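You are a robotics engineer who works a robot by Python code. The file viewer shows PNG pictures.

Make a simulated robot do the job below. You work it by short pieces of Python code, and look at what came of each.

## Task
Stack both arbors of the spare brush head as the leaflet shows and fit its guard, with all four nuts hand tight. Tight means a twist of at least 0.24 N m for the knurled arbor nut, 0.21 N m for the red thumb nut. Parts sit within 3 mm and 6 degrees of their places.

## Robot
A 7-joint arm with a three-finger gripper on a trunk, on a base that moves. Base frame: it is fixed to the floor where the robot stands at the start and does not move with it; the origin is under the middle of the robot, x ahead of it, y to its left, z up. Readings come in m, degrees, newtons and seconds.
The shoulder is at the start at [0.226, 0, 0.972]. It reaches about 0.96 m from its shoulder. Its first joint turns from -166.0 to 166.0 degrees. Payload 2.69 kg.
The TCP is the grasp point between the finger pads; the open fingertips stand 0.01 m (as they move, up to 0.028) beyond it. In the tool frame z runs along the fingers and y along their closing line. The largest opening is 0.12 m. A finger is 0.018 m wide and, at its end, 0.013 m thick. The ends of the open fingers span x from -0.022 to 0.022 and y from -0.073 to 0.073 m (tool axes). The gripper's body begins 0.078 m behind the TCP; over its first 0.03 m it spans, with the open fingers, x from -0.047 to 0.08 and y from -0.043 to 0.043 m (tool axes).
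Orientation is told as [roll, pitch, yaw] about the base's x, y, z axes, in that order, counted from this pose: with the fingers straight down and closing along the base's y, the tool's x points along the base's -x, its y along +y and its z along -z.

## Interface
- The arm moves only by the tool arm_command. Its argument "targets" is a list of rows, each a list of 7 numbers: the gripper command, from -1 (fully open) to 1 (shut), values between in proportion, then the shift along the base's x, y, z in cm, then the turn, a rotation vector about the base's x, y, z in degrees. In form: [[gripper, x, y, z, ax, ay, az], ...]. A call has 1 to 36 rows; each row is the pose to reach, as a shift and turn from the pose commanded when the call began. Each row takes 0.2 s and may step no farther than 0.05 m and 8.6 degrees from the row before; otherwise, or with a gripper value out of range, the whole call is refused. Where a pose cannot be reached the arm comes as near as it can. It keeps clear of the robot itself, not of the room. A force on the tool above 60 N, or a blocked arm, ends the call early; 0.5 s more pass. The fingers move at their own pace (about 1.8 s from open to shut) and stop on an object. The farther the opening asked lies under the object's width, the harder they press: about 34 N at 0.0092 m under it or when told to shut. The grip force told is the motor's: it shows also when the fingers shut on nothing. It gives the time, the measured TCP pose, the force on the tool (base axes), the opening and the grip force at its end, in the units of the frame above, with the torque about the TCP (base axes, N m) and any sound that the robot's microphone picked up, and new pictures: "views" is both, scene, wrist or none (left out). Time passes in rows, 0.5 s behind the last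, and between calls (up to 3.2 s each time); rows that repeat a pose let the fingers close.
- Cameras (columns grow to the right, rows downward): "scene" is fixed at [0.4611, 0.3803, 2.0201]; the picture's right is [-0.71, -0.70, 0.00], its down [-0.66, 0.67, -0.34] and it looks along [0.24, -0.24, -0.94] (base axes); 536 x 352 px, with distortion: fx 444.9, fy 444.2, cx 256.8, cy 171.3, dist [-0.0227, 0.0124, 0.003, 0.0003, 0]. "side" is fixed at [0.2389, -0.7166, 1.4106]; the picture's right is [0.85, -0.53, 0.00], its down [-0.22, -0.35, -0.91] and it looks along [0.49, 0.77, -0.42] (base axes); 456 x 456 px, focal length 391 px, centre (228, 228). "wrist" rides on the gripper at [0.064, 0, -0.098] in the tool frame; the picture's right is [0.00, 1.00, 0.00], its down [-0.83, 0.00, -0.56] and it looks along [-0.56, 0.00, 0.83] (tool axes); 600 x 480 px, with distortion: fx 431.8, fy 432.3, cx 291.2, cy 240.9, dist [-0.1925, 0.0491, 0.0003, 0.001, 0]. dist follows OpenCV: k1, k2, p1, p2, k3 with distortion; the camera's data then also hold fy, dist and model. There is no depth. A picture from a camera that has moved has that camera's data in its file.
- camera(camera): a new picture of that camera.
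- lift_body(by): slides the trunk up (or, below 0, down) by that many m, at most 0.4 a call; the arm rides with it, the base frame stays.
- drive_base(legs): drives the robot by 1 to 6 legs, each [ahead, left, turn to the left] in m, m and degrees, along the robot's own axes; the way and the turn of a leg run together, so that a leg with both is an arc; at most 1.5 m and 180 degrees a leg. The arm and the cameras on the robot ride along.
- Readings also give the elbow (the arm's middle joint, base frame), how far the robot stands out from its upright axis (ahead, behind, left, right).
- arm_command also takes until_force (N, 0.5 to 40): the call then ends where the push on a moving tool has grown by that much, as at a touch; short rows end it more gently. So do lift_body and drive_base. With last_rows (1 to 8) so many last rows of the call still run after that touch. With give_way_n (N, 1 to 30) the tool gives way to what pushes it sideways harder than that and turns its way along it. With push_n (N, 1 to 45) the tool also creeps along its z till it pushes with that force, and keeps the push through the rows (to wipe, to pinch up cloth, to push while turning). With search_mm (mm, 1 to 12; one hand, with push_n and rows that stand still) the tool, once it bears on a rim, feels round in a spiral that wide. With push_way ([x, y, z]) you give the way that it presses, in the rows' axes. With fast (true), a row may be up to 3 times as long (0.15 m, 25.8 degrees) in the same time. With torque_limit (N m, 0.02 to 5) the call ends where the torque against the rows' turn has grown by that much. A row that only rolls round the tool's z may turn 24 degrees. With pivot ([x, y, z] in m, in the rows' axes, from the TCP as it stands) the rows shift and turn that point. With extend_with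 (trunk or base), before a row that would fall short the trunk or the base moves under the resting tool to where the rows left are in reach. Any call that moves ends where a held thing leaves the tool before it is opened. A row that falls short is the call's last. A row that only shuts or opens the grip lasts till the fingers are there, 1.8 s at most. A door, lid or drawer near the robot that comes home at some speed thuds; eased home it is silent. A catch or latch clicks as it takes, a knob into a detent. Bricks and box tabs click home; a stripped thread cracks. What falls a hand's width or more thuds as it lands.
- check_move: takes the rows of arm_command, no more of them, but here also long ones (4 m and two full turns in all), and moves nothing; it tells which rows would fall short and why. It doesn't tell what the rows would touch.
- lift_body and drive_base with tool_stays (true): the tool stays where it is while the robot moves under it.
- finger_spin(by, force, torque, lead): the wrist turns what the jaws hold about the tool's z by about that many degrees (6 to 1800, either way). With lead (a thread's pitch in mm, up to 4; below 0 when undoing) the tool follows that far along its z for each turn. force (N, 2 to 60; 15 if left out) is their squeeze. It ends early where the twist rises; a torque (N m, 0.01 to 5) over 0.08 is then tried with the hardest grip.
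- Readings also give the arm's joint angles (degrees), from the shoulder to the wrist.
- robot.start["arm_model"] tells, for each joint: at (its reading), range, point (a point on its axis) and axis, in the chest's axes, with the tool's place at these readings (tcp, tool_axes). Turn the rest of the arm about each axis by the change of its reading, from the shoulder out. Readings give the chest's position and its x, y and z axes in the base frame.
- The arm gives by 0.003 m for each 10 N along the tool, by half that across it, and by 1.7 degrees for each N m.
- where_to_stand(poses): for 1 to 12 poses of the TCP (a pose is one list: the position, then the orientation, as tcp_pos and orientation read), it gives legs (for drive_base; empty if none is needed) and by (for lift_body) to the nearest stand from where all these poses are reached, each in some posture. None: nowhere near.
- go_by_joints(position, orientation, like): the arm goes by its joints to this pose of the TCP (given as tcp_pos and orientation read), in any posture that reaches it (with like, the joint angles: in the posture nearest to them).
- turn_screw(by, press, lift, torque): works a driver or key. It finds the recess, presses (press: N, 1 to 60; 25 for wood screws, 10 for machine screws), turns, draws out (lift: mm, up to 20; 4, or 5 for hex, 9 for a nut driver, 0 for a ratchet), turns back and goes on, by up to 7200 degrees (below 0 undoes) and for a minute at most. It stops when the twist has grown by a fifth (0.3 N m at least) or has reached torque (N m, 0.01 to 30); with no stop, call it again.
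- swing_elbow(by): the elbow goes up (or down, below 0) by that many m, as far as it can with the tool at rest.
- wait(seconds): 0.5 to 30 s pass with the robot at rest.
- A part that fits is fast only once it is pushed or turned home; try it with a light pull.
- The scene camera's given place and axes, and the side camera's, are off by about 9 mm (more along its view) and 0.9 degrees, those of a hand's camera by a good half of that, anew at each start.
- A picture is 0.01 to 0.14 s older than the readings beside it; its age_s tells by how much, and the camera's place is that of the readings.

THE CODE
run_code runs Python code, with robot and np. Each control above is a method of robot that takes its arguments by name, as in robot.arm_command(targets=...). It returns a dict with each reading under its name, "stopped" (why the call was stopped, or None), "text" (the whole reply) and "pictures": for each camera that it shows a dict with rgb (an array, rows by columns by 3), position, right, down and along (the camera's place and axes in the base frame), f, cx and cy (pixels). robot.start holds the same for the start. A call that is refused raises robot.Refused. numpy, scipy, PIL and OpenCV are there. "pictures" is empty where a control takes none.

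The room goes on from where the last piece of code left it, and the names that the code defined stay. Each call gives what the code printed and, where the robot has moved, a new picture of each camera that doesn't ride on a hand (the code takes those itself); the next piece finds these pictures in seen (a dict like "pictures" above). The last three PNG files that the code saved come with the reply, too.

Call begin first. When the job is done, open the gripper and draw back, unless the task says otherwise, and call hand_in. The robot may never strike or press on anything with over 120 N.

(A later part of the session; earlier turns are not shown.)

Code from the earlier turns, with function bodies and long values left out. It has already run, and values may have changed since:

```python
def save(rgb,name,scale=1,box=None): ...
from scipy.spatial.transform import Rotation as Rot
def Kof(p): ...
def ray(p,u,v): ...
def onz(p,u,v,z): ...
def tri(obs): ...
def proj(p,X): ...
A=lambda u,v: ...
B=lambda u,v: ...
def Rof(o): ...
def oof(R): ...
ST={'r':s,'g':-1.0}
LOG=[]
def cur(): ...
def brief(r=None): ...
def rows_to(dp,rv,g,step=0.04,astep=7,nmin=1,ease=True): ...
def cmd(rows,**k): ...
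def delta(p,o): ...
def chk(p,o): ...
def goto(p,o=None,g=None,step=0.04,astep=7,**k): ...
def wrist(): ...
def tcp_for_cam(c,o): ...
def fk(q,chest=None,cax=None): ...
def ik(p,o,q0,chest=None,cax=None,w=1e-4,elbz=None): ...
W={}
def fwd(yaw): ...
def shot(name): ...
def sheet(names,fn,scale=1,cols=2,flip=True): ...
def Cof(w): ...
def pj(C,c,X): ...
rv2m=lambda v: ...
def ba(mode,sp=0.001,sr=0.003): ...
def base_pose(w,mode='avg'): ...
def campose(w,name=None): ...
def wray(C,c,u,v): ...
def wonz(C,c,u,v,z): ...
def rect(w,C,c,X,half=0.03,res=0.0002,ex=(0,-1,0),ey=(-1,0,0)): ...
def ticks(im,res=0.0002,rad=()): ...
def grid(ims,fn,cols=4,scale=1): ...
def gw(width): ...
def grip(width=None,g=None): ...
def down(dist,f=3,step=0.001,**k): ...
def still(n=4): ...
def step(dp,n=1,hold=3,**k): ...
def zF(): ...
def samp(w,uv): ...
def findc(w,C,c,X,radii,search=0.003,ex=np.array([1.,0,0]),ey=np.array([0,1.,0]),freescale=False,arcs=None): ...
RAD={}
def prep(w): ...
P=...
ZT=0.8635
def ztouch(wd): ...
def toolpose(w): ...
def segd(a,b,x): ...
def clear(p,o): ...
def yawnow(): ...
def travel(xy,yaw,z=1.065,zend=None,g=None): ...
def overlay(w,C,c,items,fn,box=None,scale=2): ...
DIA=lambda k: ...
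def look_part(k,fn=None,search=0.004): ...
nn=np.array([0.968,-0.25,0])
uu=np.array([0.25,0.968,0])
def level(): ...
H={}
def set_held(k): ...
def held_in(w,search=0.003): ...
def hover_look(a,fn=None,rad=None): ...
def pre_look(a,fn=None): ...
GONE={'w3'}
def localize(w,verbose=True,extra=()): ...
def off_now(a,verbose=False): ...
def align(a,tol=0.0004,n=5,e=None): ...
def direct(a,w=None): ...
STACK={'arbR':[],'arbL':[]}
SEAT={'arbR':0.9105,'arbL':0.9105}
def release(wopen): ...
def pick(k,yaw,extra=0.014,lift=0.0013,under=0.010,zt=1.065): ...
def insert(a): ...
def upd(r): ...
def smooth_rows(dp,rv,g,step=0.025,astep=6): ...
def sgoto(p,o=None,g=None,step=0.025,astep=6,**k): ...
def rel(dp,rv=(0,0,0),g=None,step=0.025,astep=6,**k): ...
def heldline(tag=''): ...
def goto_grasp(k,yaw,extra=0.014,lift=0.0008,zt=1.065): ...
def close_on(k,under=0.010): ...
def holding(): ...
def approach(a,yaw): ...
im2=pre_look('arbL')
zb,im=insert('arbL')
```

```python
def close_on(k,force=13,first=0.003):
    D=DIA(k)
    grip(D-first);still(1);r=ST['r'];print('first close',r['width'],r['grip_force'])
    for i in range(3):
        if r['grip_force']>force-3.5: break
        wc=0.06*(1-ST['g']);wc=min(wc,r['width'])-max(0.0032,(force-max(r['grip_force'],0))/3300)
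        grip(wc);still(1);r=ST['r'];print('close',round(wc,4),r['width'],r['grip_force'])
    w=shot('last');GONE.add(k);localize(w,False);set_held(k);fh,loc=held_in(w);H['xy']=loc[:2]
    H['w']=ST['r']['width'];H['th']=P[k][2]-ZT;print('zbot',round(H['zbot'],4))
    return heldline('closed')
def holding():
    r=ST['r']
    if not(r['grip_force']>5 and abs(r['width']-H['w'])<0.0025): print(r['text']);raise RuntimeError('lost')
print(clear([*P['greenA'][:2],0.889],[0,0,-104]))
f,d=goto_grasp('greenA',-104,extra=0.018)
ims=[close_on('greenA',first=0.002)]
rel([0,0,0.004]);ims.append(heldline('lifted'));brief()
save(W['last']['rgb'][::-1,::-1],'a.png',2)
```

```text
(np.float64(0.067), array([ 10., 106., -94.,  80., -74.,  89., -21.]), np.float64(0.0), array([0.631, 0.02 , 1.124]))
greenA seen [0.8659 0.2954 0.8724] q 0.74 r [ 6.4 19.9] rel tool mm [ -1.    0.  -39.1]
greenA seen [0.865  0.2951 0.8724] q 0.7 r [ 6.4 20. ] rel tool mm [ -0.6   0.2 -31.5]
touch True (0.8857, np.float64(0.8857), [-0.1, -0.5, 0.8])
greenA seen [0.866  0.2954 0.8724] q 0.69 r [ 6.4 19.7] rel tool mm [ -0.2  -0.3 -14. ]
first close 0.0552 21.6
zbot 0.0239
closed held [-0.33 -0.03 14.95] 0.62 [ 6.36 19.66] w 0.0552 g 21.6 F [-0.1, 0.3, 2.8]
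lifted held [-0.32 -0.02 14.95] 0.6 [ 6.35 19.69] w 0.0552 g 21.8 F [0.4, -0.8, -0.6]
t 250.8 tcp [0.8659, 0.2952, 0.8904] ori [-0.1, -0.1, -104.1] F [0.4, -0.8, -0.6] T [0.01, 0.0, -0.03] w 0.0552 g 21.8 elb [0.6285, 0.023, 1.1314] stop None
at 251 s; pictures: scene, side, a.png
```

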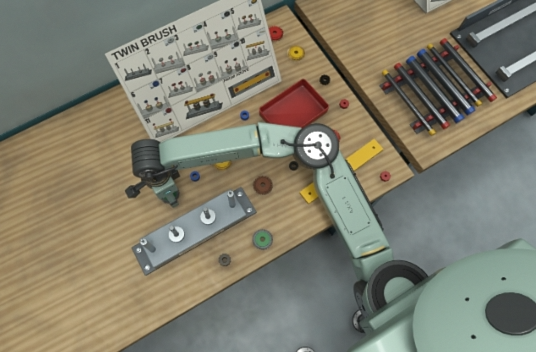

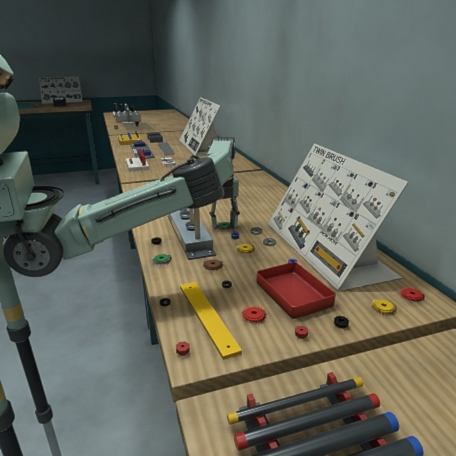

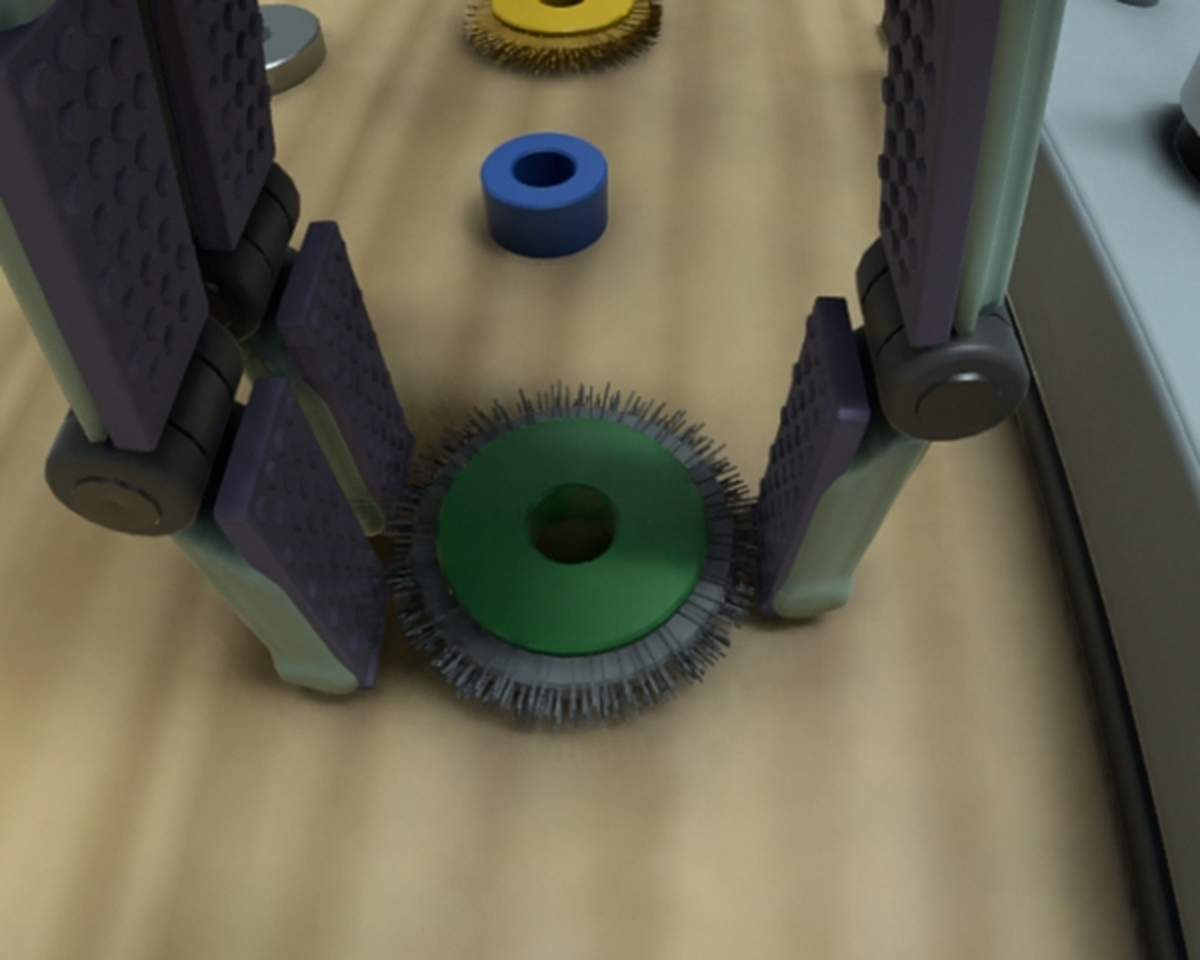

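```python
DIA=lambda k: 0.0395 if k[0]=='w' else 0.0255 if k[:2]=='bl' else 0.031 if k[:3]=='nut' else 0.027 if k[:2]=='tn' else 0.0552
grip(0.0513);ims=[heldline('eased')]
A_=np.array([*(0.79*nn+0.53*uu)[:2],0.8905]);B_=np.array([*(0.80*nn+0.60*uu)[:2],0.8905])
print(A_,B_,clear(A_,[0,0,-104]),clear(B_,[0,0,-140]))
```

```text
eased held [-0.32 -0.05 14.95] 0.6 [ 6.35 19.7 ] w 0.0552 g 14.2 F [0.0, 0.2, -1.3]
[0.89722 0.31554 0.8905 ] [0.9244 0.3808 0.8905] (np.float64(0.064), array([  3., 106., -98.,  69., -72.,  89., -26.]), np.float64(0.0), array([0.641, 0.06 , 1.123])) (np.float64(0.045), array([ -11.,  104., -101.,   51.,  -72.,   90.,    6.]), np.float64(0.0), array([0.651, 0.144, 1.112]))
at 252 s; pictures: scene, side
```

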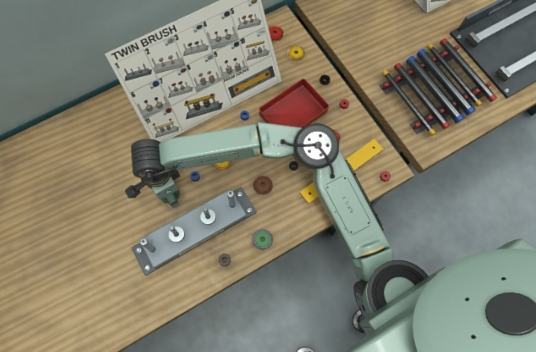

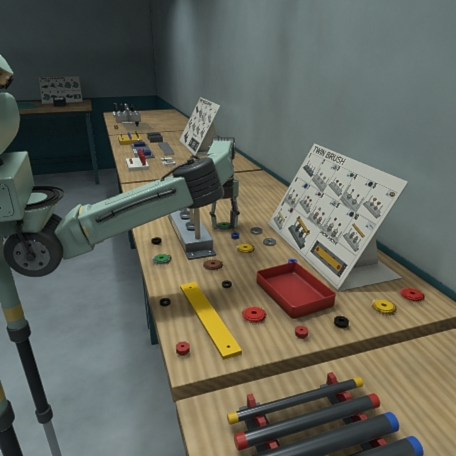

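```python
def clear_now():
    pp=fk(ST['r']['joint angles'])[2]
    return round(min(min(segd(pp[1],pp[3],P[k])-0.06,np.linalg.norm(pp[3]-P[k])-0.08,segd(pp[3],pp[5],P[k])-0.05) for k in('postR','postL')),3)
A_[2]=B_[2]=0.8925;B_[:2]=(0.795*nn+0.58*uu)[:2]
for i in range(10):
    sgoto(A_ if i%2==0 else B_,[0,0,-104 if i%2==0 else -150],step=0.006,astep=4)
    ims.append(heldline(f'{i} t={ST["r"]["time_s"]} clr={clear_now()}'));holding()
    if clear_now()<0.03: break
grid([ims[0],ims[-1]],'a.png',2,3)
```

```text
0 t=254.2 clr=0.067 held [-0.41 -0.08 14.95] 0.58 [ 6.47 19.66] w 0.0552 g 14.3 F [-0.2, 0.0, -0.5]
1 t=258.6 clr=0.055 held [-0.44 -0.21 14.95] 0.57 [ 6.57 19.57] w 0.0552 g 14.5 F [0.2, -0.3, -0.6]
2 t=263.0 clr=0.064 held [-0.37 -0.07 14.95] 0.65 [ 6.4  19.69] w 0.0552 g 14.1 F [-0.5, 0.4, 0.1]
3 t=267.4 clr=0.056 held [-0.42 -0.18 14.95] 0.6 [ 6.52 19.59] w 0.0552 g 14.1 F [0.1, 0.9, -0.2]
4 t=271.8 clr=0.063 held [-3.800e-01 -1.000e-02  1.495e+01] 0.54 [ 6.39 19.64] w 0.0552 g 14.1 F [0.0, -1.1, -1.5]
5 t=276.2 clr=0.053 held [-0.41 -0.18 14.95] 0.54 [ 6.57 19.59] w 0.0552 g 14.6 F [0.0, -0.1, 0.0]
6 t=280.4 clr=0.066 held [-0.41 -0.05 14.95] 0.53 [ 6.46 19.67] w 0.0552 g 14.9 F [0.4, -0.6, -0.6]
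7 t=284.7 clr=0.055 held [-0.43 -0.21 14.95] 0.58 [ 6.56 19.58] w 0.0552 g 14.2 F [-0.1, -0.3, -0.8]
8 t=289.1 clr=0.065 held [-0.37 -0.06 14.95] 0.56 [ 6.39 19.65] w 0.0552 g 13.9 F [-0.5, -0.8, -1.0]
9 t=293.3 clr=0.055 held [-0.42 -0.18 14.95] 0.55 [ 6.57 19.59] w 0.0552 g 14.2 F [0.8, -0.3, -0.6]
at 294 s; pictures: scene, side, a.png
```

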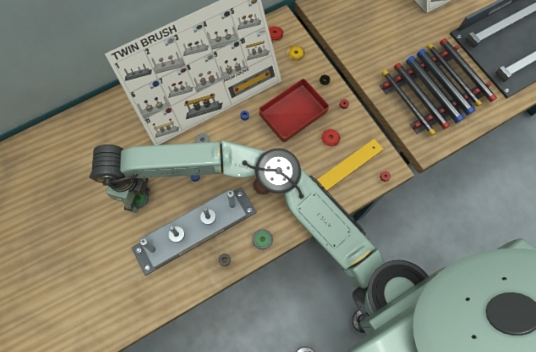

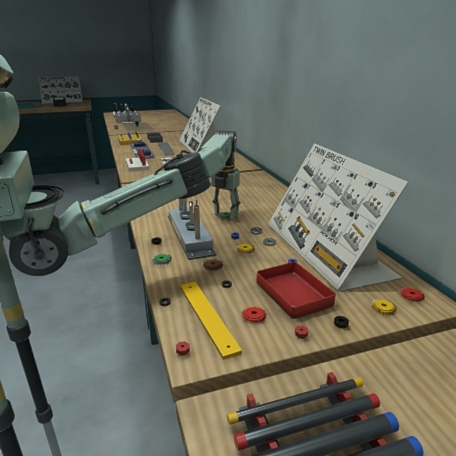

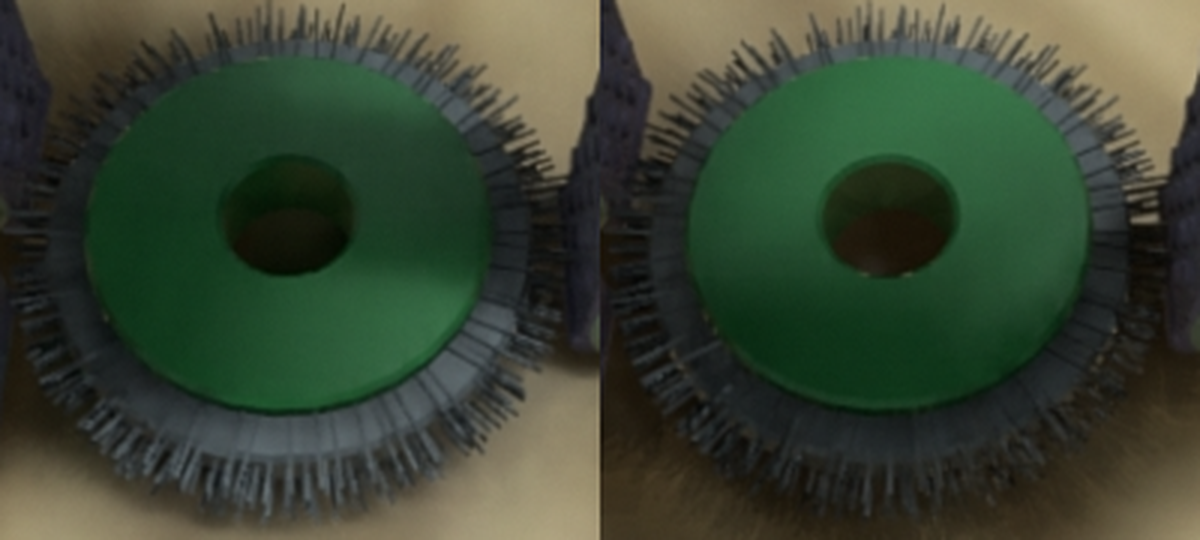

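```python
def insert(a):
    r=down(0.018,4,0.001);zb=r['tcp_pos'][2]-H['zbot'];print('entry',r['stopped'] is not None,round(zb,4))
    tol=0.003
    for i in range(3):
        if r['stopped'] is None or zb<0.974:
            if zb<SEAT[a]+tol: break
            r=down(zb-SEAT[a]+0.004,5,0.002);zb=r['tcp_pos'][2]-H['zbot'];print('slide',r['stopped'] is not None,round(zb,4),r['force'])
        if zb<SEAT[a]+tol: break
        r=cmd([[ST['g'],0,0,0,0,0,0]]*5,push_n=5,search_mm=2 if zb>0.988 else 1.5);zb=r['tcp_pos'][2]-H['zbot']
        print('search',[l for l in r['text'].split('\n') if 'first touch' in l],r['stopped'],round(zb,4),r['force'])
        if zb<SEAT[a]+tol: break
    w=shot('last');fh,loc=held_in(w);print('seat expected',round(SEAT[a],4),'got',round(zb,4),'held now',(loc*1000).round(1),round(fh[1],2),'w',ST['r']['width'],'F',ST['r']['force'],'clr',clear_now())
    return zb,np.ascontiguousarray(w['rgb'][::-1,::-1])
e=approach('arbL',-55);im2=pre_look('arbL');save(im2,'b.png');brief()
zb,im=insert('arbL');save(im,'a.png',2)
```

```text
clear (np.float64(0.089), array([ 10., 106., -82.,  97., -73.,  95., -51.]), np.float64(0.0), array([0.628, 0.02 , 1.136]))
held [-0.9  0.1 14.9] q 0.67 [ 6.8 19.3] | tip vs map [-0. -0.  0.] q 0.89 [4.8]
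 off [ 0.82  0.11 -3.21]
 off [ 0.83  0.14 -3.26]
 off [-0.75  0.21 -2.83]
 off [-0.76  0.18 -2.98]
by readings: tip - part bottom [-0.2 -0.1 -3.5]
t 310.3 tcp [0.7559, 0.3566, 1.0186] ori [0.0, 0.0, -54.8] F [0.6, 0.2, -1.1] T [0.02, -0.02, -0.03] w 0.0552 g 14.3 elb [0.6127, 0.0309, 1.1791] stop None
entry True 0.9809
search ['the tool went since the first touch: [0.0009, 0.0004, -0.0597]'] None 0.9205 [0.5, -0.1, 5.1]
seat expected 0.9185 got 0.9205 held now [-0.7  0.1 14.9] 0.55 w 0.0552 F [-0.5, 0.3, 3.9] clr 0.095
at 324 s; pictures: scene, side, b.png, a.png
```

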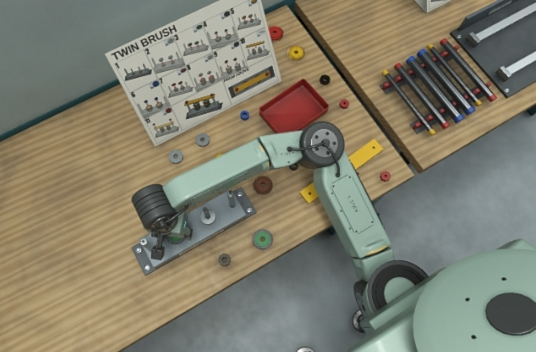

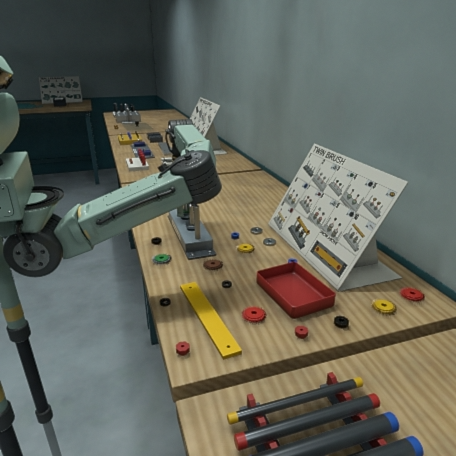

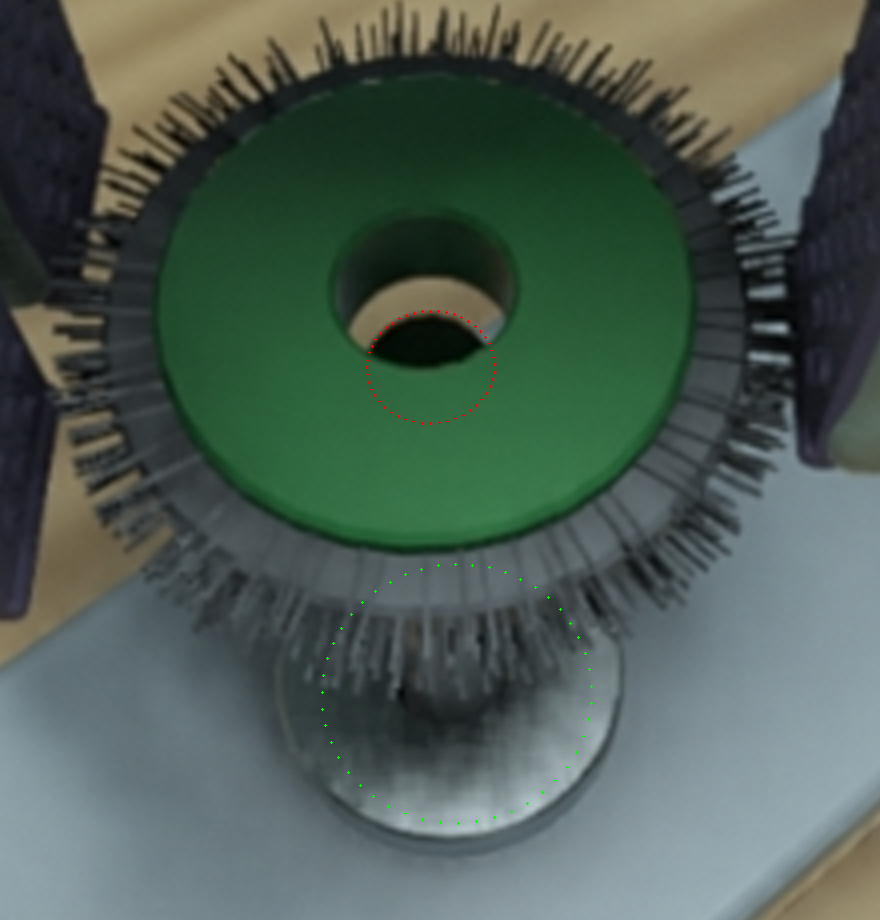

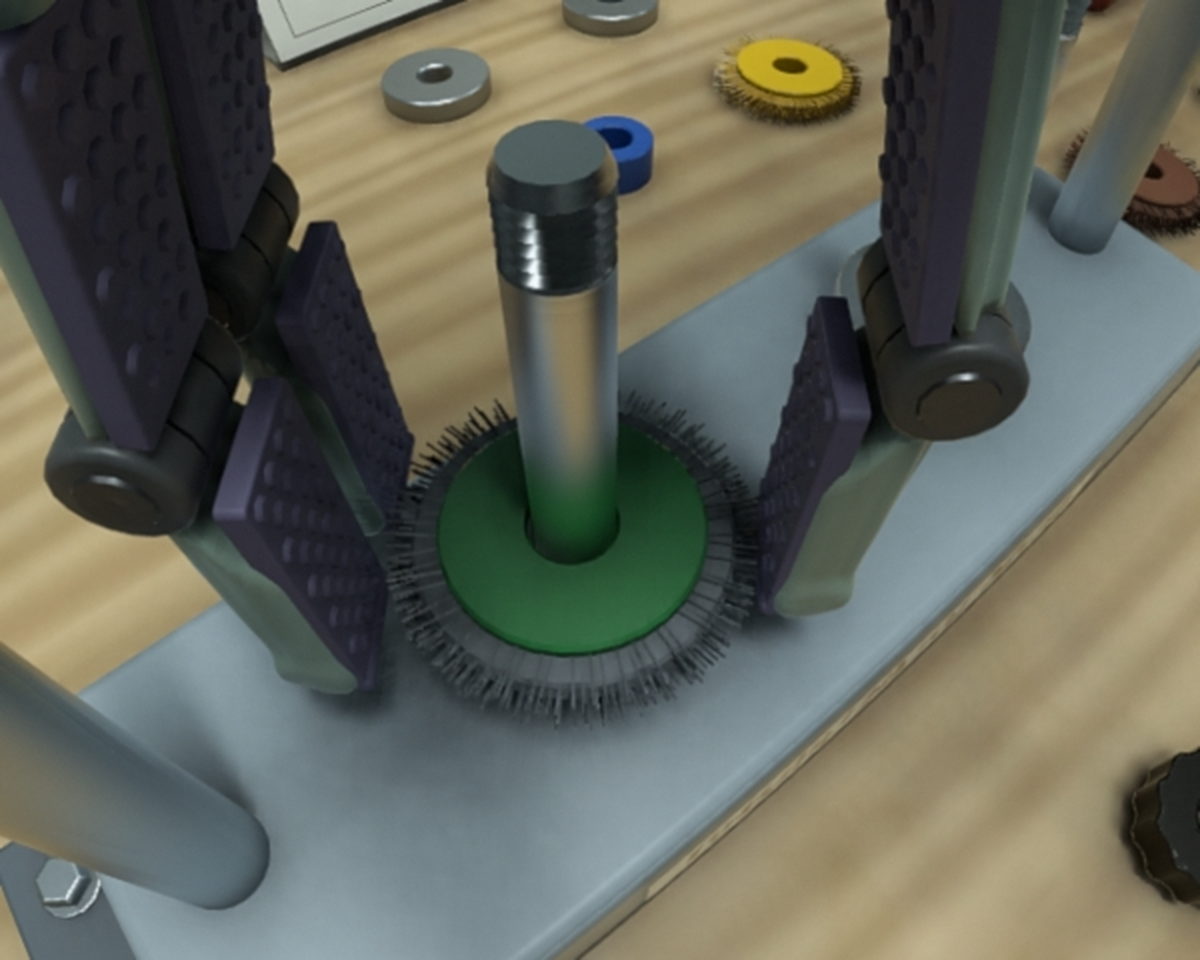

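```python
def finish(a,zb):
    k=H['k'];release(H['w']+0.009)
    STACK[a].append(k);SEAT[a]=round(0.5*(SEAT[a]+zb)+P[k][2]-0.8625,4);print(STACK,SEAT)
SEAT['arbL']=SEAT['arbR']=0.920
finish('arbL',zb)
def do(k,a,pyaw,yaw,extra=0.014):
    print('=====',k,a,'pick clear',clear([*P[k][:2],0.889],[0,0,pyaw]))
    goto_grasp(k,pyaw,extra=extra,lift=0.0014 if DIA(k)>0.05 else 0.001)
    i0=close_on(k,first=0.0043);holding();print('clr',clear_now())
    rel([0,0,0.006]);i1=heldline('lifted');holding()
    assert ST['r']['force'][2]<2.5
    approach(a,yaw);i2=pre_look(a)
    zb,im=insert(a)
    assert abs(zb-SEAT[a])<0.003,'not seated'
    finish(a,zb)
    return im
im=do('greenB','arbR',-52,-55);save(im,'a.png',2)
```

```text
{'arbR': ['w3'], 'arbL': ['w4', 'greenA']} {'arbR': 0.92, 'arbL': np.float64(0.9302)}
===== greenB arbR pick clear (np.float64(0.105), array([ 43., 101., -76., 138., -72.,  91., -46.]), np.float64(0.0), array([ 0.517, -0.147,  1.107]))
greenB seen [0.6    0.205  0.8727] q 0.85 r [ 6.5 19.9] rel tool mm [  1.    0.5 -40.2]
greenB seen [0.5998 0.2053 0.8727] q 0.84 r [ 6.5 19.9] rel tool mm [ -0.7   0.8 -31.7]
touch True (0.8865, np.float64(0.8853), [0.6, 1.2, 0.7])
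greenB seen [0.6003 0.2051 0.8727] q 0.65 r [ 6.5 19.9] rel tool mm [  0.7  -0.7 -14.9]
first close 0.0556 14.7
zbot 0.0245
closed held [-0.97 -0.04 15.24] 0.71 [ 6.47 19.97] w 0.0556 g 14.3 F [-0.8, -0.6, 1.7]
clr 0.105
lifted held [-0.92  0.03 15.24] 0.67 [ 6.48 20.  ] w 0.0556 g 14.9 F [0.2, 0.2, -0.9]
clear (np.float64(0.098), array([ 25., 105., -77., 108., -72.,  97., -53.]), np.float64(0.0), array([ 0.591, -0.06 ,  1.126]))
held [-1.2  0.1 15.2] q 0.55 [ 6.3 19.8] | tip vs map [-1.   0.4  0. ] q 0.64 [4.9]
 off [ 0.53 -0.46 -2.21]
 off [-0.2   0.27 -3.08]
by readings: tip - part bottom [-0.7 -0.  -3.5]
entry True 0.9797
search ['the tool went since the first touch: [-0.0007, 0.001, -0.0599]'] None 0.9203 [0.0, 0.9, 4.6]
seat expected 0.92 got 0.9203 held now [-1.1  0.  15.2] 0.47 w 0.0556 F [-0.1, 0.2, 6.0] clr 0.1
{'arbR': ['w3', 'greenB'], 'arbL': ['w4', 'greenA']} {'arbR': np.float64(0.9304), 'arbL': np.float64(0.9302)}
at 373 s; pictures: scene, side, a.png
```

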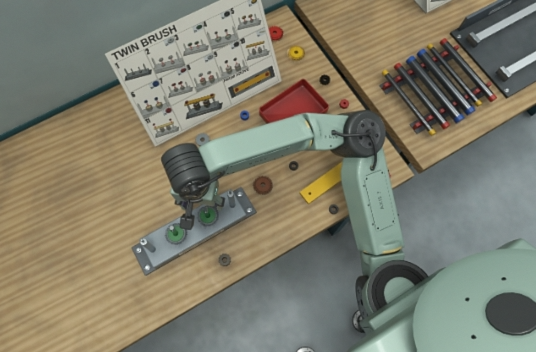

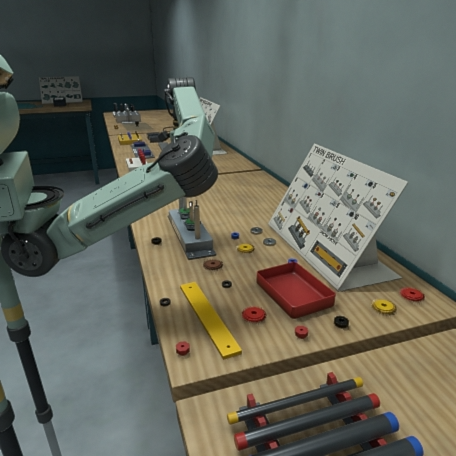

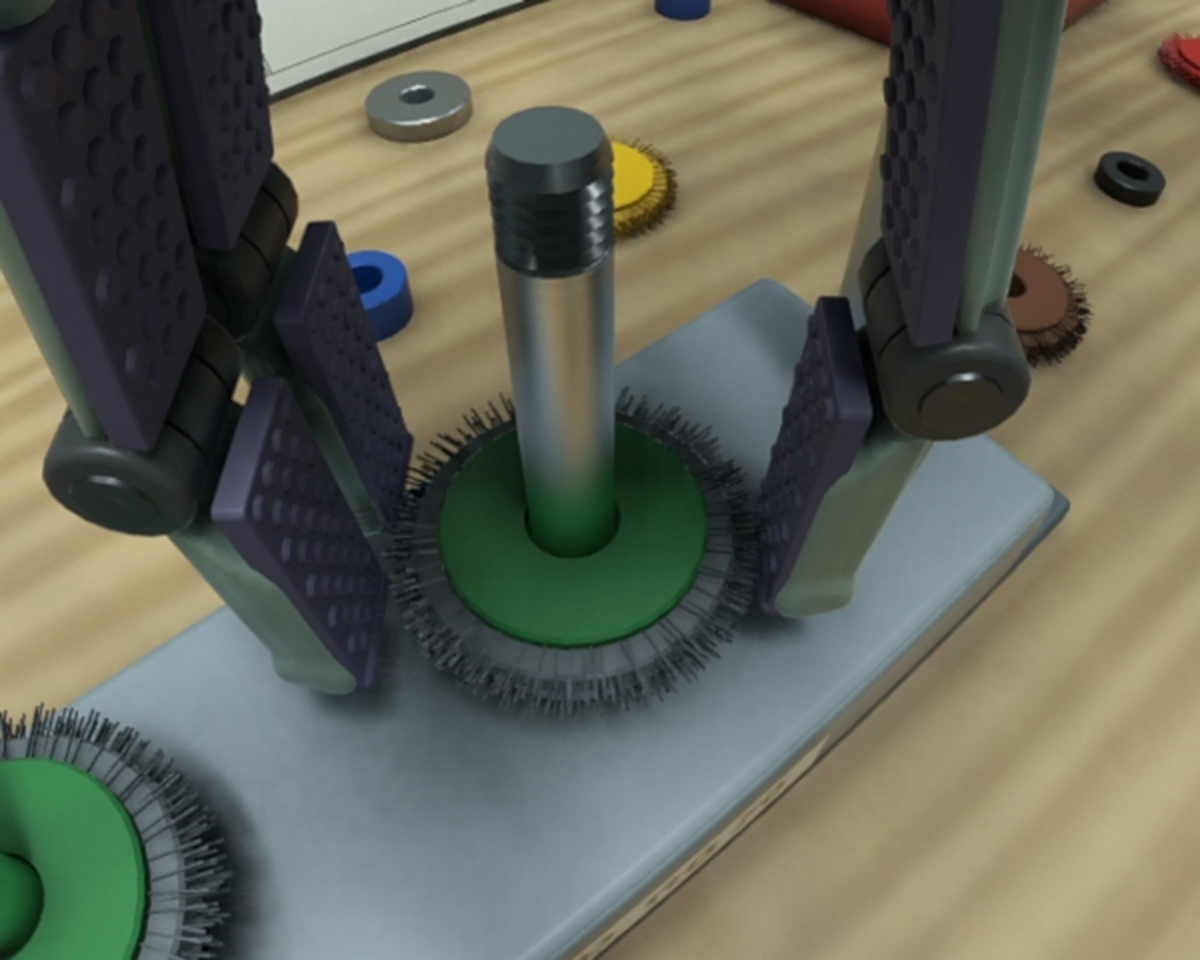

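```python
im=do('blk1','arbL',-30,-60);save(im,'a.png',2)
```

```text
===== blk1 arbL pick clear (np.float64(0.182), array([  65.,   93.,  -77.,  120.,  -80.,  100., -108.]), np.float64(0.0), array([ 0.398, -0.214,  1.058]))
blk1 seen [ 0.6844 -0.0036  0.8711] q 0.69 r [ 6.7 12.5] rel tool mm [  0.5   0.3 -41.1]
blk1 seen [ 0.6847 -0.0036  0.8711] q 0.68 r [ 6.8 12.5] rel tool mm [ -0.3  -0.4 -32.4]
touch True (0.8884, np.float64(0.8888), [-0.7, -1.0, 1.1])
blk1 seen [ 0.6843 -0.0034  0.8711] q 0.71 r [ 6.7 12.4] rel tool mm [ -0.5   0.5 -18.1]
first close 0.0244 10.0
zbot 0.0256
closed held [ 0.79  0.68 18.04] 0.6 [ 6.7  12.41] w 0.0244 g 10.1 F [-0.1, 0.1, 0.1]
clr 0.181
lifted held [ 0.81  0.75 18.04] 0.67 [ 6.7  12.41] w 0.0244 g 10.0 F [1.2, 0.0, -1.0]
clear (np.float64(0.114), array([ 11., 113., -87.,  96., -67.,  91., -48.]), np.float64(0.0), array([0.613, 0.024, 1.172]))
held [ 1.5  0.4 18. ] q 0.75 [ 6.3 12.7] | tip vs map [0.1 1.  0. ] q 0.9 [4.9]
 off [-0.28  0.25 -3.63]
by readings: tip - part bottom [-0.2  0.3 -3.6]
entry True 0.9826
search ['the tool went since the first touch: [0.0001, 0.0003, -0.0501]'] stopped in row 5: it sank and bears again, or is held from two sides; the commanded pose is now the measured one 0.9301 [0.1, -0.6, 0.5]
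seat expected 0.9302 got 0.9301 held now [ 1.3  0.6 18. ] 0.49 w 0.0244 F [0.5, -0.4, 0.2] clr 0.107
{'arbR': ['w3', 'greenB'], 'arbL': ['w4', 'greenA', 'blk1']} {'arbR': np.float64(0.9304), 'arbL': np.float64(0.9387)}
at 417 s; pictures: scene, side, a.png
```

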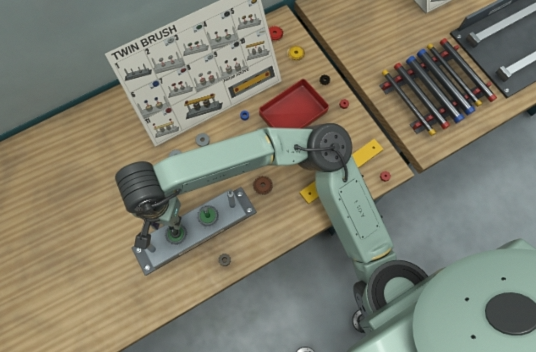

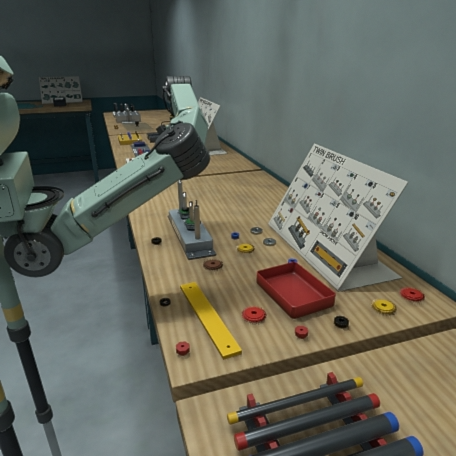

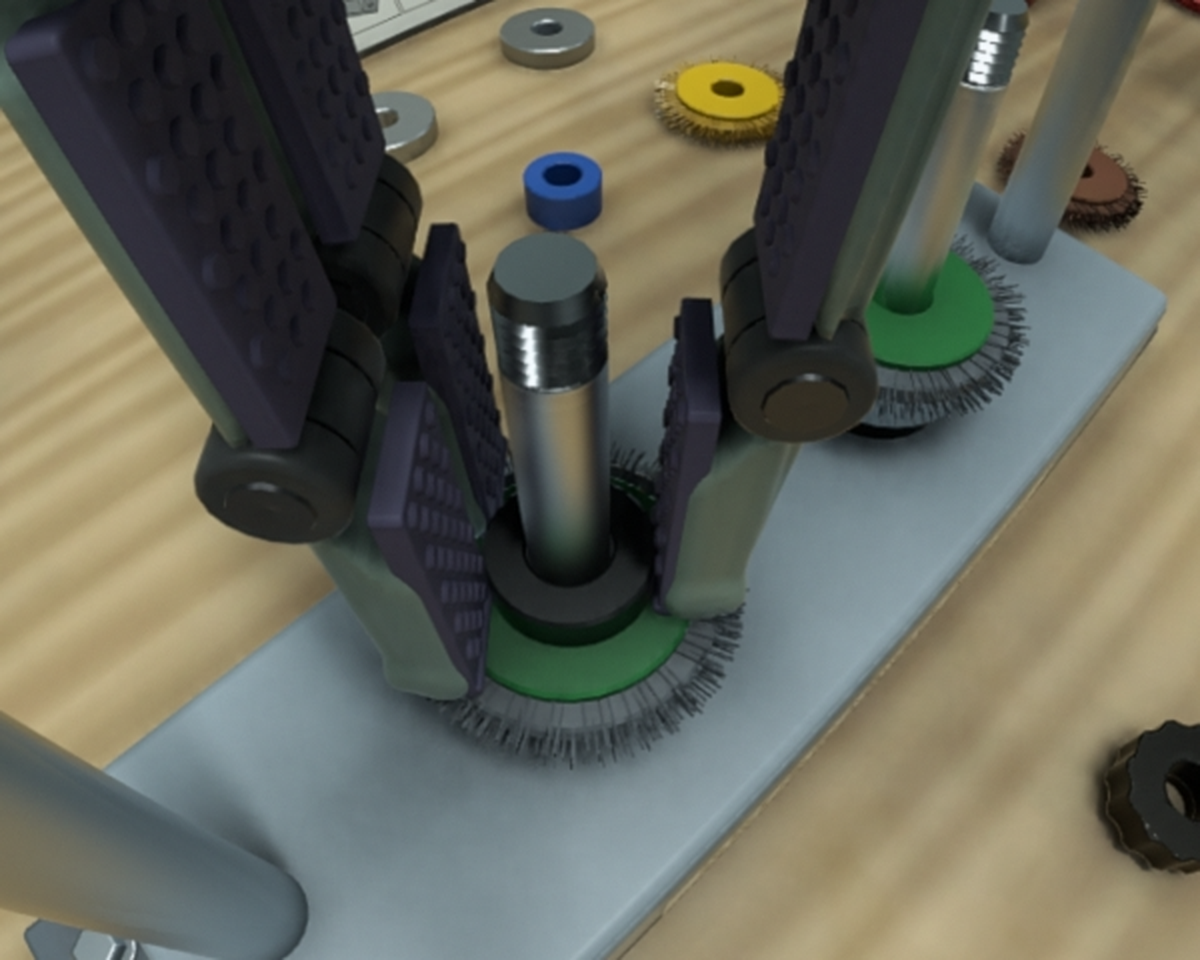

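```python
DIA=lambda k: 0.0392 if k[0]=='w' else 0.0244 if k[:2]=='bl' else 0.031 if k[:3]=='nut' else 0.027 if k[:2]=='tn' else 0.0553
sgoto([0.66,0.06,1.07],[0,0,-60])
r=upd(robot.drive_base(legs=[[-0.06,0,0]]));brief();print(r['robot x, y, heading'])
im=do('blk2','arbR',-90,-60);save(im,'a.png',2)
```

```text
t 422.7 tcp [0.6026, 0.075, 1.0719] ori [0.1, -0.2, -59.9] F [-0.3, 0.1, -0.1] T [-0.02, 0.0, 0.02] w 0.0336 g 0.1 elb [0.3702, -0.1622, 1.1655] stop None
[0.023, 0.2039, -14.4]
===== blk2 arbR pick clear (np.float64(0.24), array([ 81.,  96., -74., 138., -74.,  97., -46.]), np.float64(0.0), array([ 0.242, -0.211,  1.073]))
blk2 seen [0.5232 0.0119 0.8709] q 0.69 r [ 6.7 12.6] rel tool mm [  1.6  -0.3 -40.5]
blk2 seen [0.5233 0.0119 0.8709] q 0.75 r [ 6.7 12.6] rel tool mm [ -0.2  -0.9 -33. ]
touch True (0.8885, np.float64(0.8881), [0.1, 0.0, 1.9])
blk2 seen [0.523  0.0109 0.8709] q 0.73 r [ 6.8 12.6] rel tool mm [ -1.2   0.3 -19.1]
first close 0.0244 13.1
zbot 0.0258
closed held [ 0.82  0.46 18.38] 0.72 [ 6.75 12.43] w 0.0244 g 13.4 F [-0.4, 0.1, -0.8]
clr 0.238
lifted held [ 1.08  0.54 18.38] 0.74 [ 6.96 12.28] w 0.0244 g 13.8 F [-0.4, 0.7, 0.5]
clear (np.float64(0.11), array([ 23., 107., -81.,  97., -72.,  97., -58.]), np.float64(0.0), array([ 0.538, -0.031,  1.137]))
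held [ 1.3  0.5 18.4] q 0.75 [ 6.4 12.8] | tip vs map [-0.1 -0.3  0. ] q 0.65 [5.2]
 off [-1.83 -1.61 -2.07]
 off [ 0.37  0.17 -2.83]
by readings: tip - part bottom [ 0.4  0.2 -2.8]
entry True 0.9933
search ['the tool went since the first touch: [0.0006, 0.002, -0.0622]'] None 0.9296 [-0.1, -0.3, 6.0]
seat expected 0.9304 got 0.9296 held now [ 0.8  0.6 18.4] 0.53 w 0.0244 F [0.8, -1.3, 6.2] clr 0.114
{'arbR': ['w3', 'greenB', 'blk2'], 'arbL': ['w4', 'greenA', 'blk1']} {'arbR': np.float64(0.9384), 'arbL': np.float64(0.9387)}
at 466 s; pictures: scene, side, a.png
```

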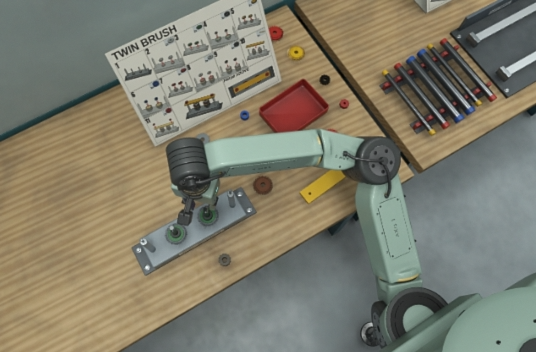

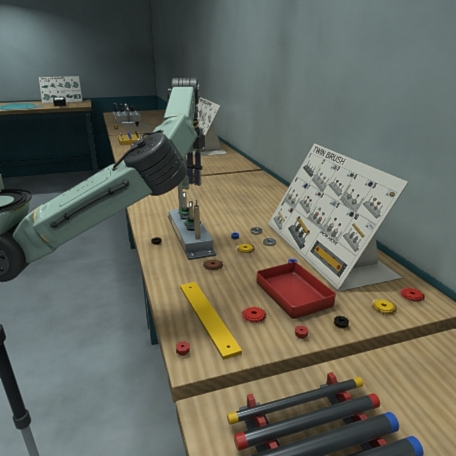

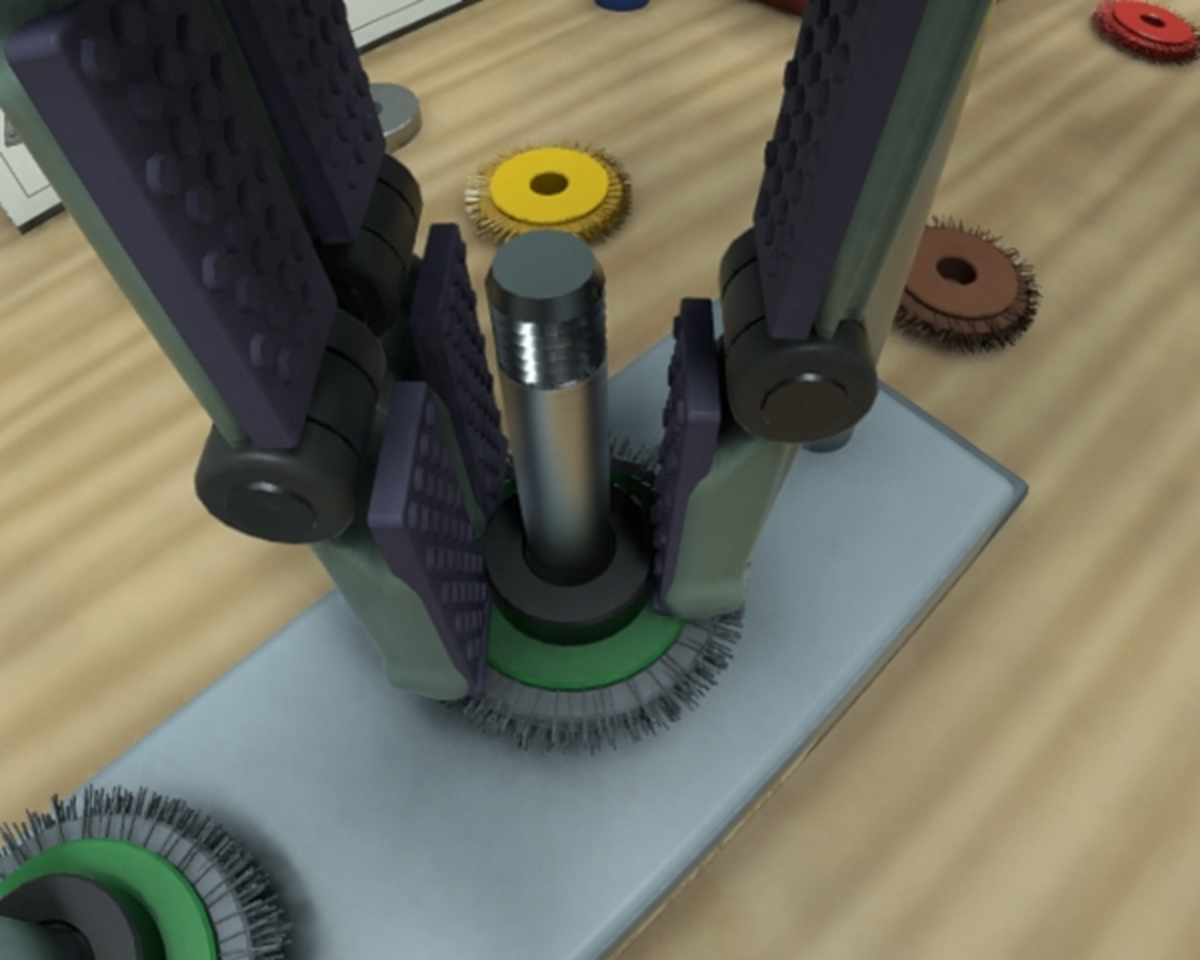

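```python
for n in('t0','t1'):
    C,c=campose(W[n],n)
    print(n,'edge',[round(float(wonz(C,c,599-x/1.3,479-y/1.3,0.8625)@nn),3) for x,y in ([(200,190),(560,195)] if n=='t0' else [(180,141),(600,142)])])
# front legs: planes through each camera and the leg's centre line, intersected
def plane(n,a,b):
    C,c=campose(W[n],n);d1=wray(C,c,599-a[0]/1.3,479-a[1]/1.3);d2=wray(C,c,599-b[0]/1.3,479-b[1]/1.3);m=np.cross(d1,d2);return m/np.linalg.norm(m),c
base=np.array([0.0794,0.1916,0])
for L in [[('t0',(225,10),(250,180)),('t1',(382,10),(386,130)),('s5',(105,10),(160,165))],[('t0',(451,10),(444,180)),('t1',(602,10),(574,130)),('s5',(320,10),(333,165))]]:
    pl=[plane(*x) for x in L]
    for z in(0.95,0.86,0.78,0.6):
        xy=np.linalg.lstsq(np.array([m[:2] for m,c in pl]),np.array([m@c-m[2]*z for m,c in pl]),rcond=None)[0]
        v=np.r_[xy,0]-base;print(z,round(v@nn,3),round(v@uu,3))
def stand(nb,ub,head=-14.5):
    b=nb*nn+ub*uu;h=np.radians(head);C=Rot.from_euler('z',h).as_matrix()
    return b+C@np.array([0.129,-0.003,0])+np.array([0,0,1.03]),C
for nb,ub in[(0.14,0.08),(0.17,0.10),(0.19,0.10)]:
    ch,Cx=stand(nb,ub)
    for nm,pt,yw in[('redB',[*P['redB'][:2],0.887],-14),('redB+',[*P['redB'][:2],0.97],-14),('yelB',[*P['yelB'][:2],0.887],-14),('arbL',[*P['arbL'][:2],1.065],-60),('arbR',[*P['arbR'][:2],0.96],-60),('redA',[*P['redA'][:2],0.887],-14)]:
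        q,e,pp=ik(pt,[0,0,yw],np.array([30,110,-75,90,-70,95,-60.]),ch,Cx);print(nb,ub,nm,q.round(0),round(e,4),pp[3].round(2))
```

```text
t0 edge [0.473, 0.474]
t1 edge [0.474, 0.47]
0.95 0.104 -0.137
0.86 0.112 -0.138
0.78 0.12 -0.139
0.6 0.137 -0.14
0.95 0.087 0.138
0.86 0.096 0.138
0.78 0.104 0.139
0.6 0.123 0.139
0.14 0.08 redB [  25.   97.  -86.   34.  -90.   97. -171.] 0.0031 [ 0.68 -0.22  1.07]
0.14 0.08 redB+ [  24.  103.  -83.   31.  -90.  102. -171.] 0.0121 [ 0.67 -0.21  1.11]
0.14 0.08 yelB [  47.   98.  -87.   73.  -83.   95. -155.] 0.0 [ 0.57 -0.32  1.08]
0.14 0.08 arbL [-14. 119. -82.  80. -62. 102. -36.] 0.0 [0.69 0.01 1.21]
0.14 0.08 arbR [  4. 114. -82. 107. -65.  90. -31.] 0.0 [ 0.7  -0.09  1.18]
0.14 0.08 redA [  76.   91.  -73.  137.  -77.  101. -118.] 0.0 [ 0.41 -0.38  1.05]
0.17 0.1 redB [  34.   98.  -90.   47.  -84.   96. -167.] 0.0 [ 0.67 -0.25  1.08]
0.17 0.1 redB+ [  30.  104.  -88.   38.  -83.  103. -171.] 0.0 [ 0.69 -0.22  1.12]
0.17 0.1 yelB [  54.   98.  -86.   80.  -83.   95. -153.] 0.0 [ 0.58 -0.32  1.08]
0.17 0.1 arbL [-11. 116. -76.  88. -63. 104. -29.] 0.0 [0.73 0.01 1.2 ]
0.17 0.1 arbR [  7. 116. -80. 113. -63.  88. -27.] 0.0 [ 0.72 -0.09  1.19]
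0.17 0.1 redA [  82.   88.  -71.  141.  -76.  104. -120.] 0.0 [ 0.4  -0.37  1.03]
0.19 0.1 redB [  39.   98.  -89.   56.  -84.   96. -162.] 0.0 [ 0.67 -0.27  1.08]
0.19 0.1 redB+ [  35.  104.  -86.   49.  -82.  103. -166.] 0.0 [ 0.68 -0.25  1.12]
0.19 0.1 yelB [  57.   98.  -85.   85.  -82.   95. -151.] 0.0 [ 0.58 -0.34  1.08]
0.19 0.1 arbL [-12. 116. -74.  90. -63. 104. -26.] 0.0 [0.75 0.01 1.2 ]
0.19 0.1 arbR [  7. 117. -80. 115. -62.  87. -24.] 0.0 [ 0.74 -0.09  1.2 ]
0.19 0.1 redA [  84.   86.  -69.  144.  -75.  105. -119.] 0.0 [ 0.41 -0.37  1.02]
at 466 s; pictures: none, as the robot has not moved
```

```python
def drive_to(nb,ub):
    x,y,h=ST['r']['robot x, y, heading'];d=(nb*nn+ub*uu)[:2]-np.array([x,y]);h=np.radians(h)
    leg=[float(d@[np.cos(h),np.sin(h)]),float(d@[-np.sin(h),np.cos(h)]),0.0];print('leg',np.round(leg,3))
    r=upd(robot.drive_base(legs=[leg]));brief();print(r['robot x, y, heading'],r['trunk travel left (down, up)']);assert r['stopped'] is None
sgoto([0.60,0.10,1.08],[0,0,-50])
drive_to(0.18,0.11)
sgoto([0.86,-0.27,1.03],[0,0,-25]);shot('far0');brief()
save(W['far0']['rgb'][::-1,::-1],'a.png',2)
```

```text
leg [ 0.209 -0.094  0.   ]
t 471.5 tcp [0.7866, -0.0455, 1.0784] ori [-0.1, -0.1, -49.9] F [0.4, 0.3, -0.1] T [0.01, -0.03, -0.03] w 0.0337 g 0.1 elb [0.5677, -0.295, 1.1764] stop None
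[0.2051, 0.0641, -14.5] [-0.605, 0.008]
t 475.3 tcp [0.8581, -0.2695, 1.0305] ori [0.3, 0.0, -25.3] F [0.2, 0.2, 0.2] T [0.01, 0.0, 0.0] w 0.0337 g 0.1 elb [0.5174, -0.3228, 1.1532] stop None
at 475 s; pictures: scene, side, a.png
```

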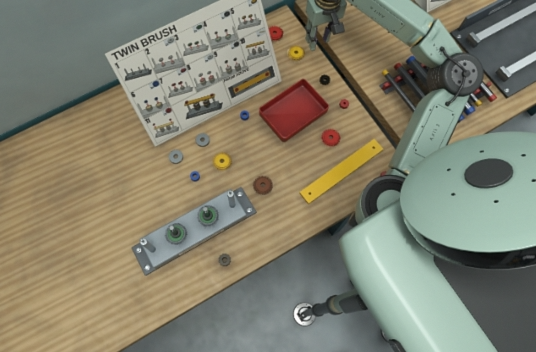

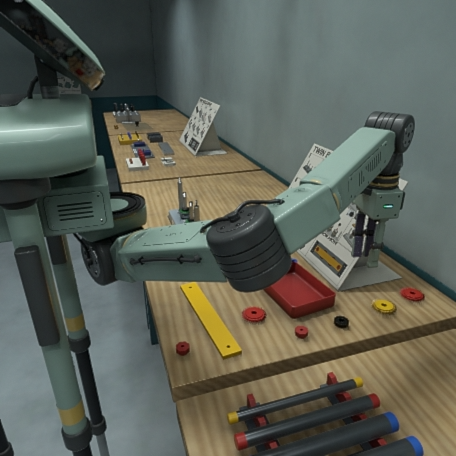

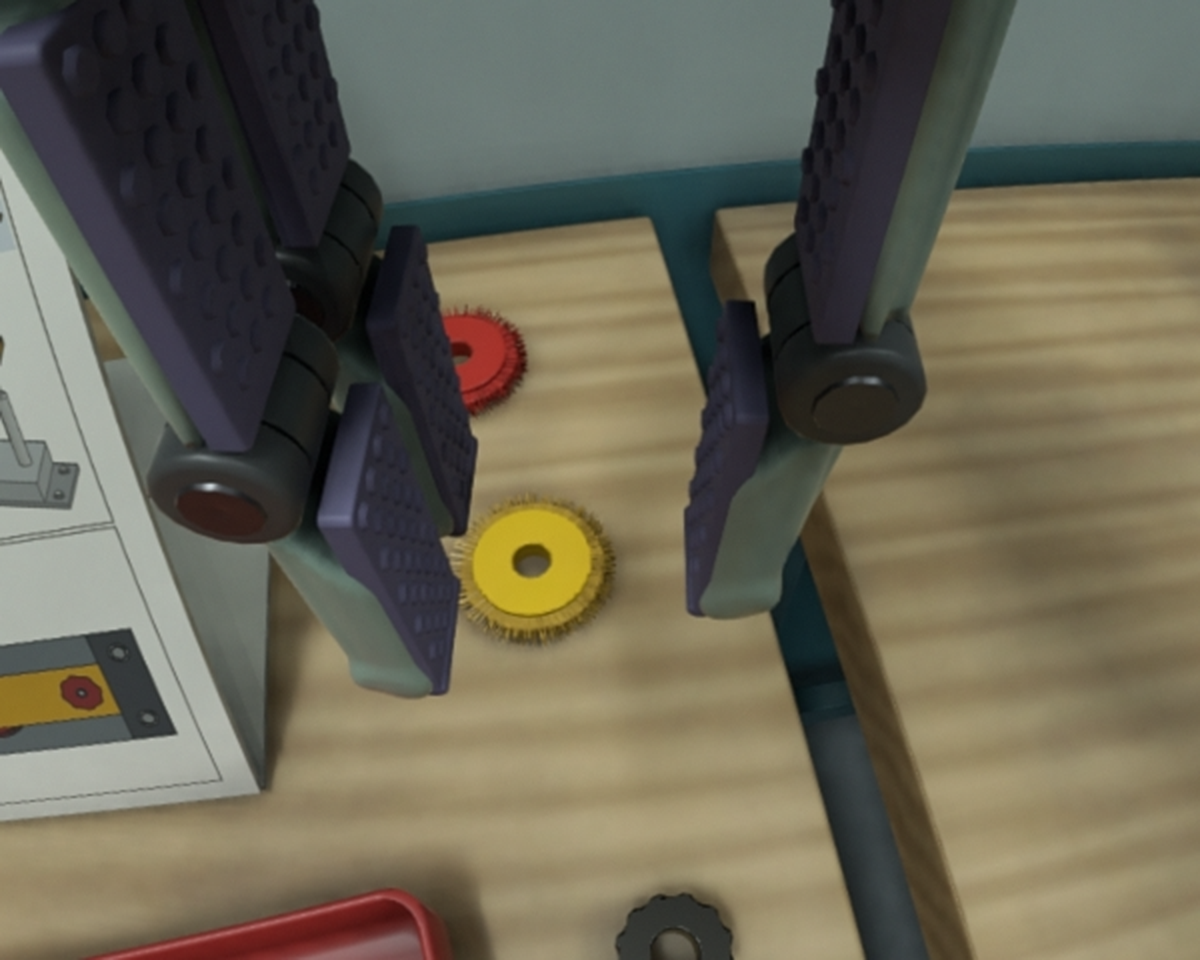

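```python
def wtri(obs):
    A=np.zeros((3,3));b=np.zeros(3)
    for n,x,y in obs:
        C,c=campose(W[n],n);d=wray(C,c,599-(x+.5)/2+.5,479-(y+.5)/2+.5);d/=np.linalg.norm(d);M=np.eye(3)-np.outer(d,d);A+=M;b+=M@c
    return np.linalg.solve(A,b)
nu=lambda X:np.round([X@nn,X@uu,X[2]],3)
LF=dict(TR=wtri([('leaf0',1078,165),('leaf2',825,3)]),BR=wtri([('leaf0',1066,843),('d0',717,385),('far0',264,791)]),TL=wtri([('leaf0',140,152),('leaf1',136,17)]),BL=wtri([('leaf0',125,820),('leaf1',122,952)]))
for k in LF: print(k,nu(LF[k]))
w=W['far0'];C,c=campose(w)
print('foot plate edge',nu(wonz(C,c,599-270/2,479-560/2,0.864)))
for k in('yelB','redB','nutB','tn1','blueB','w1','w2','yelA','blueA','redA'): print(k,nu(P[k]))
f=findc(w,C,c,P['yelB'],RAD['yelB'],0.004);print(f)
```

```text
TR [1.058 0.054 1.128]
BR [0.912 0.053 0.866]
TL [1.057 0.473 1.129]
BL [0.913 0.478 0.862]
foot plate edge [0.994 0.053 0.864]
yelB [ 0.973 -0.037  0.873]
redB [ 1.07  -0.02   0.872]
nutB [ 0.847 -0.058  0.878]
tn1 [ 0.75  -0.061  0.879]
blueB [0.867 0.207 0.876]
w1 [0.853 0.437 0.871]
w2 [0.861 0.349 0.871]
yelA [0.776 0.333 0.872]
blueA [0.774 0.418 0.876]
redA [0.682 0.031 0.873]
(array([ 0.93350586, -0.28004178,  0.87288032]), 0.9305555555555556, array([0.00642474, 0.01946093]))
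at 475 s; pictures: none, as the robot has not moved
```

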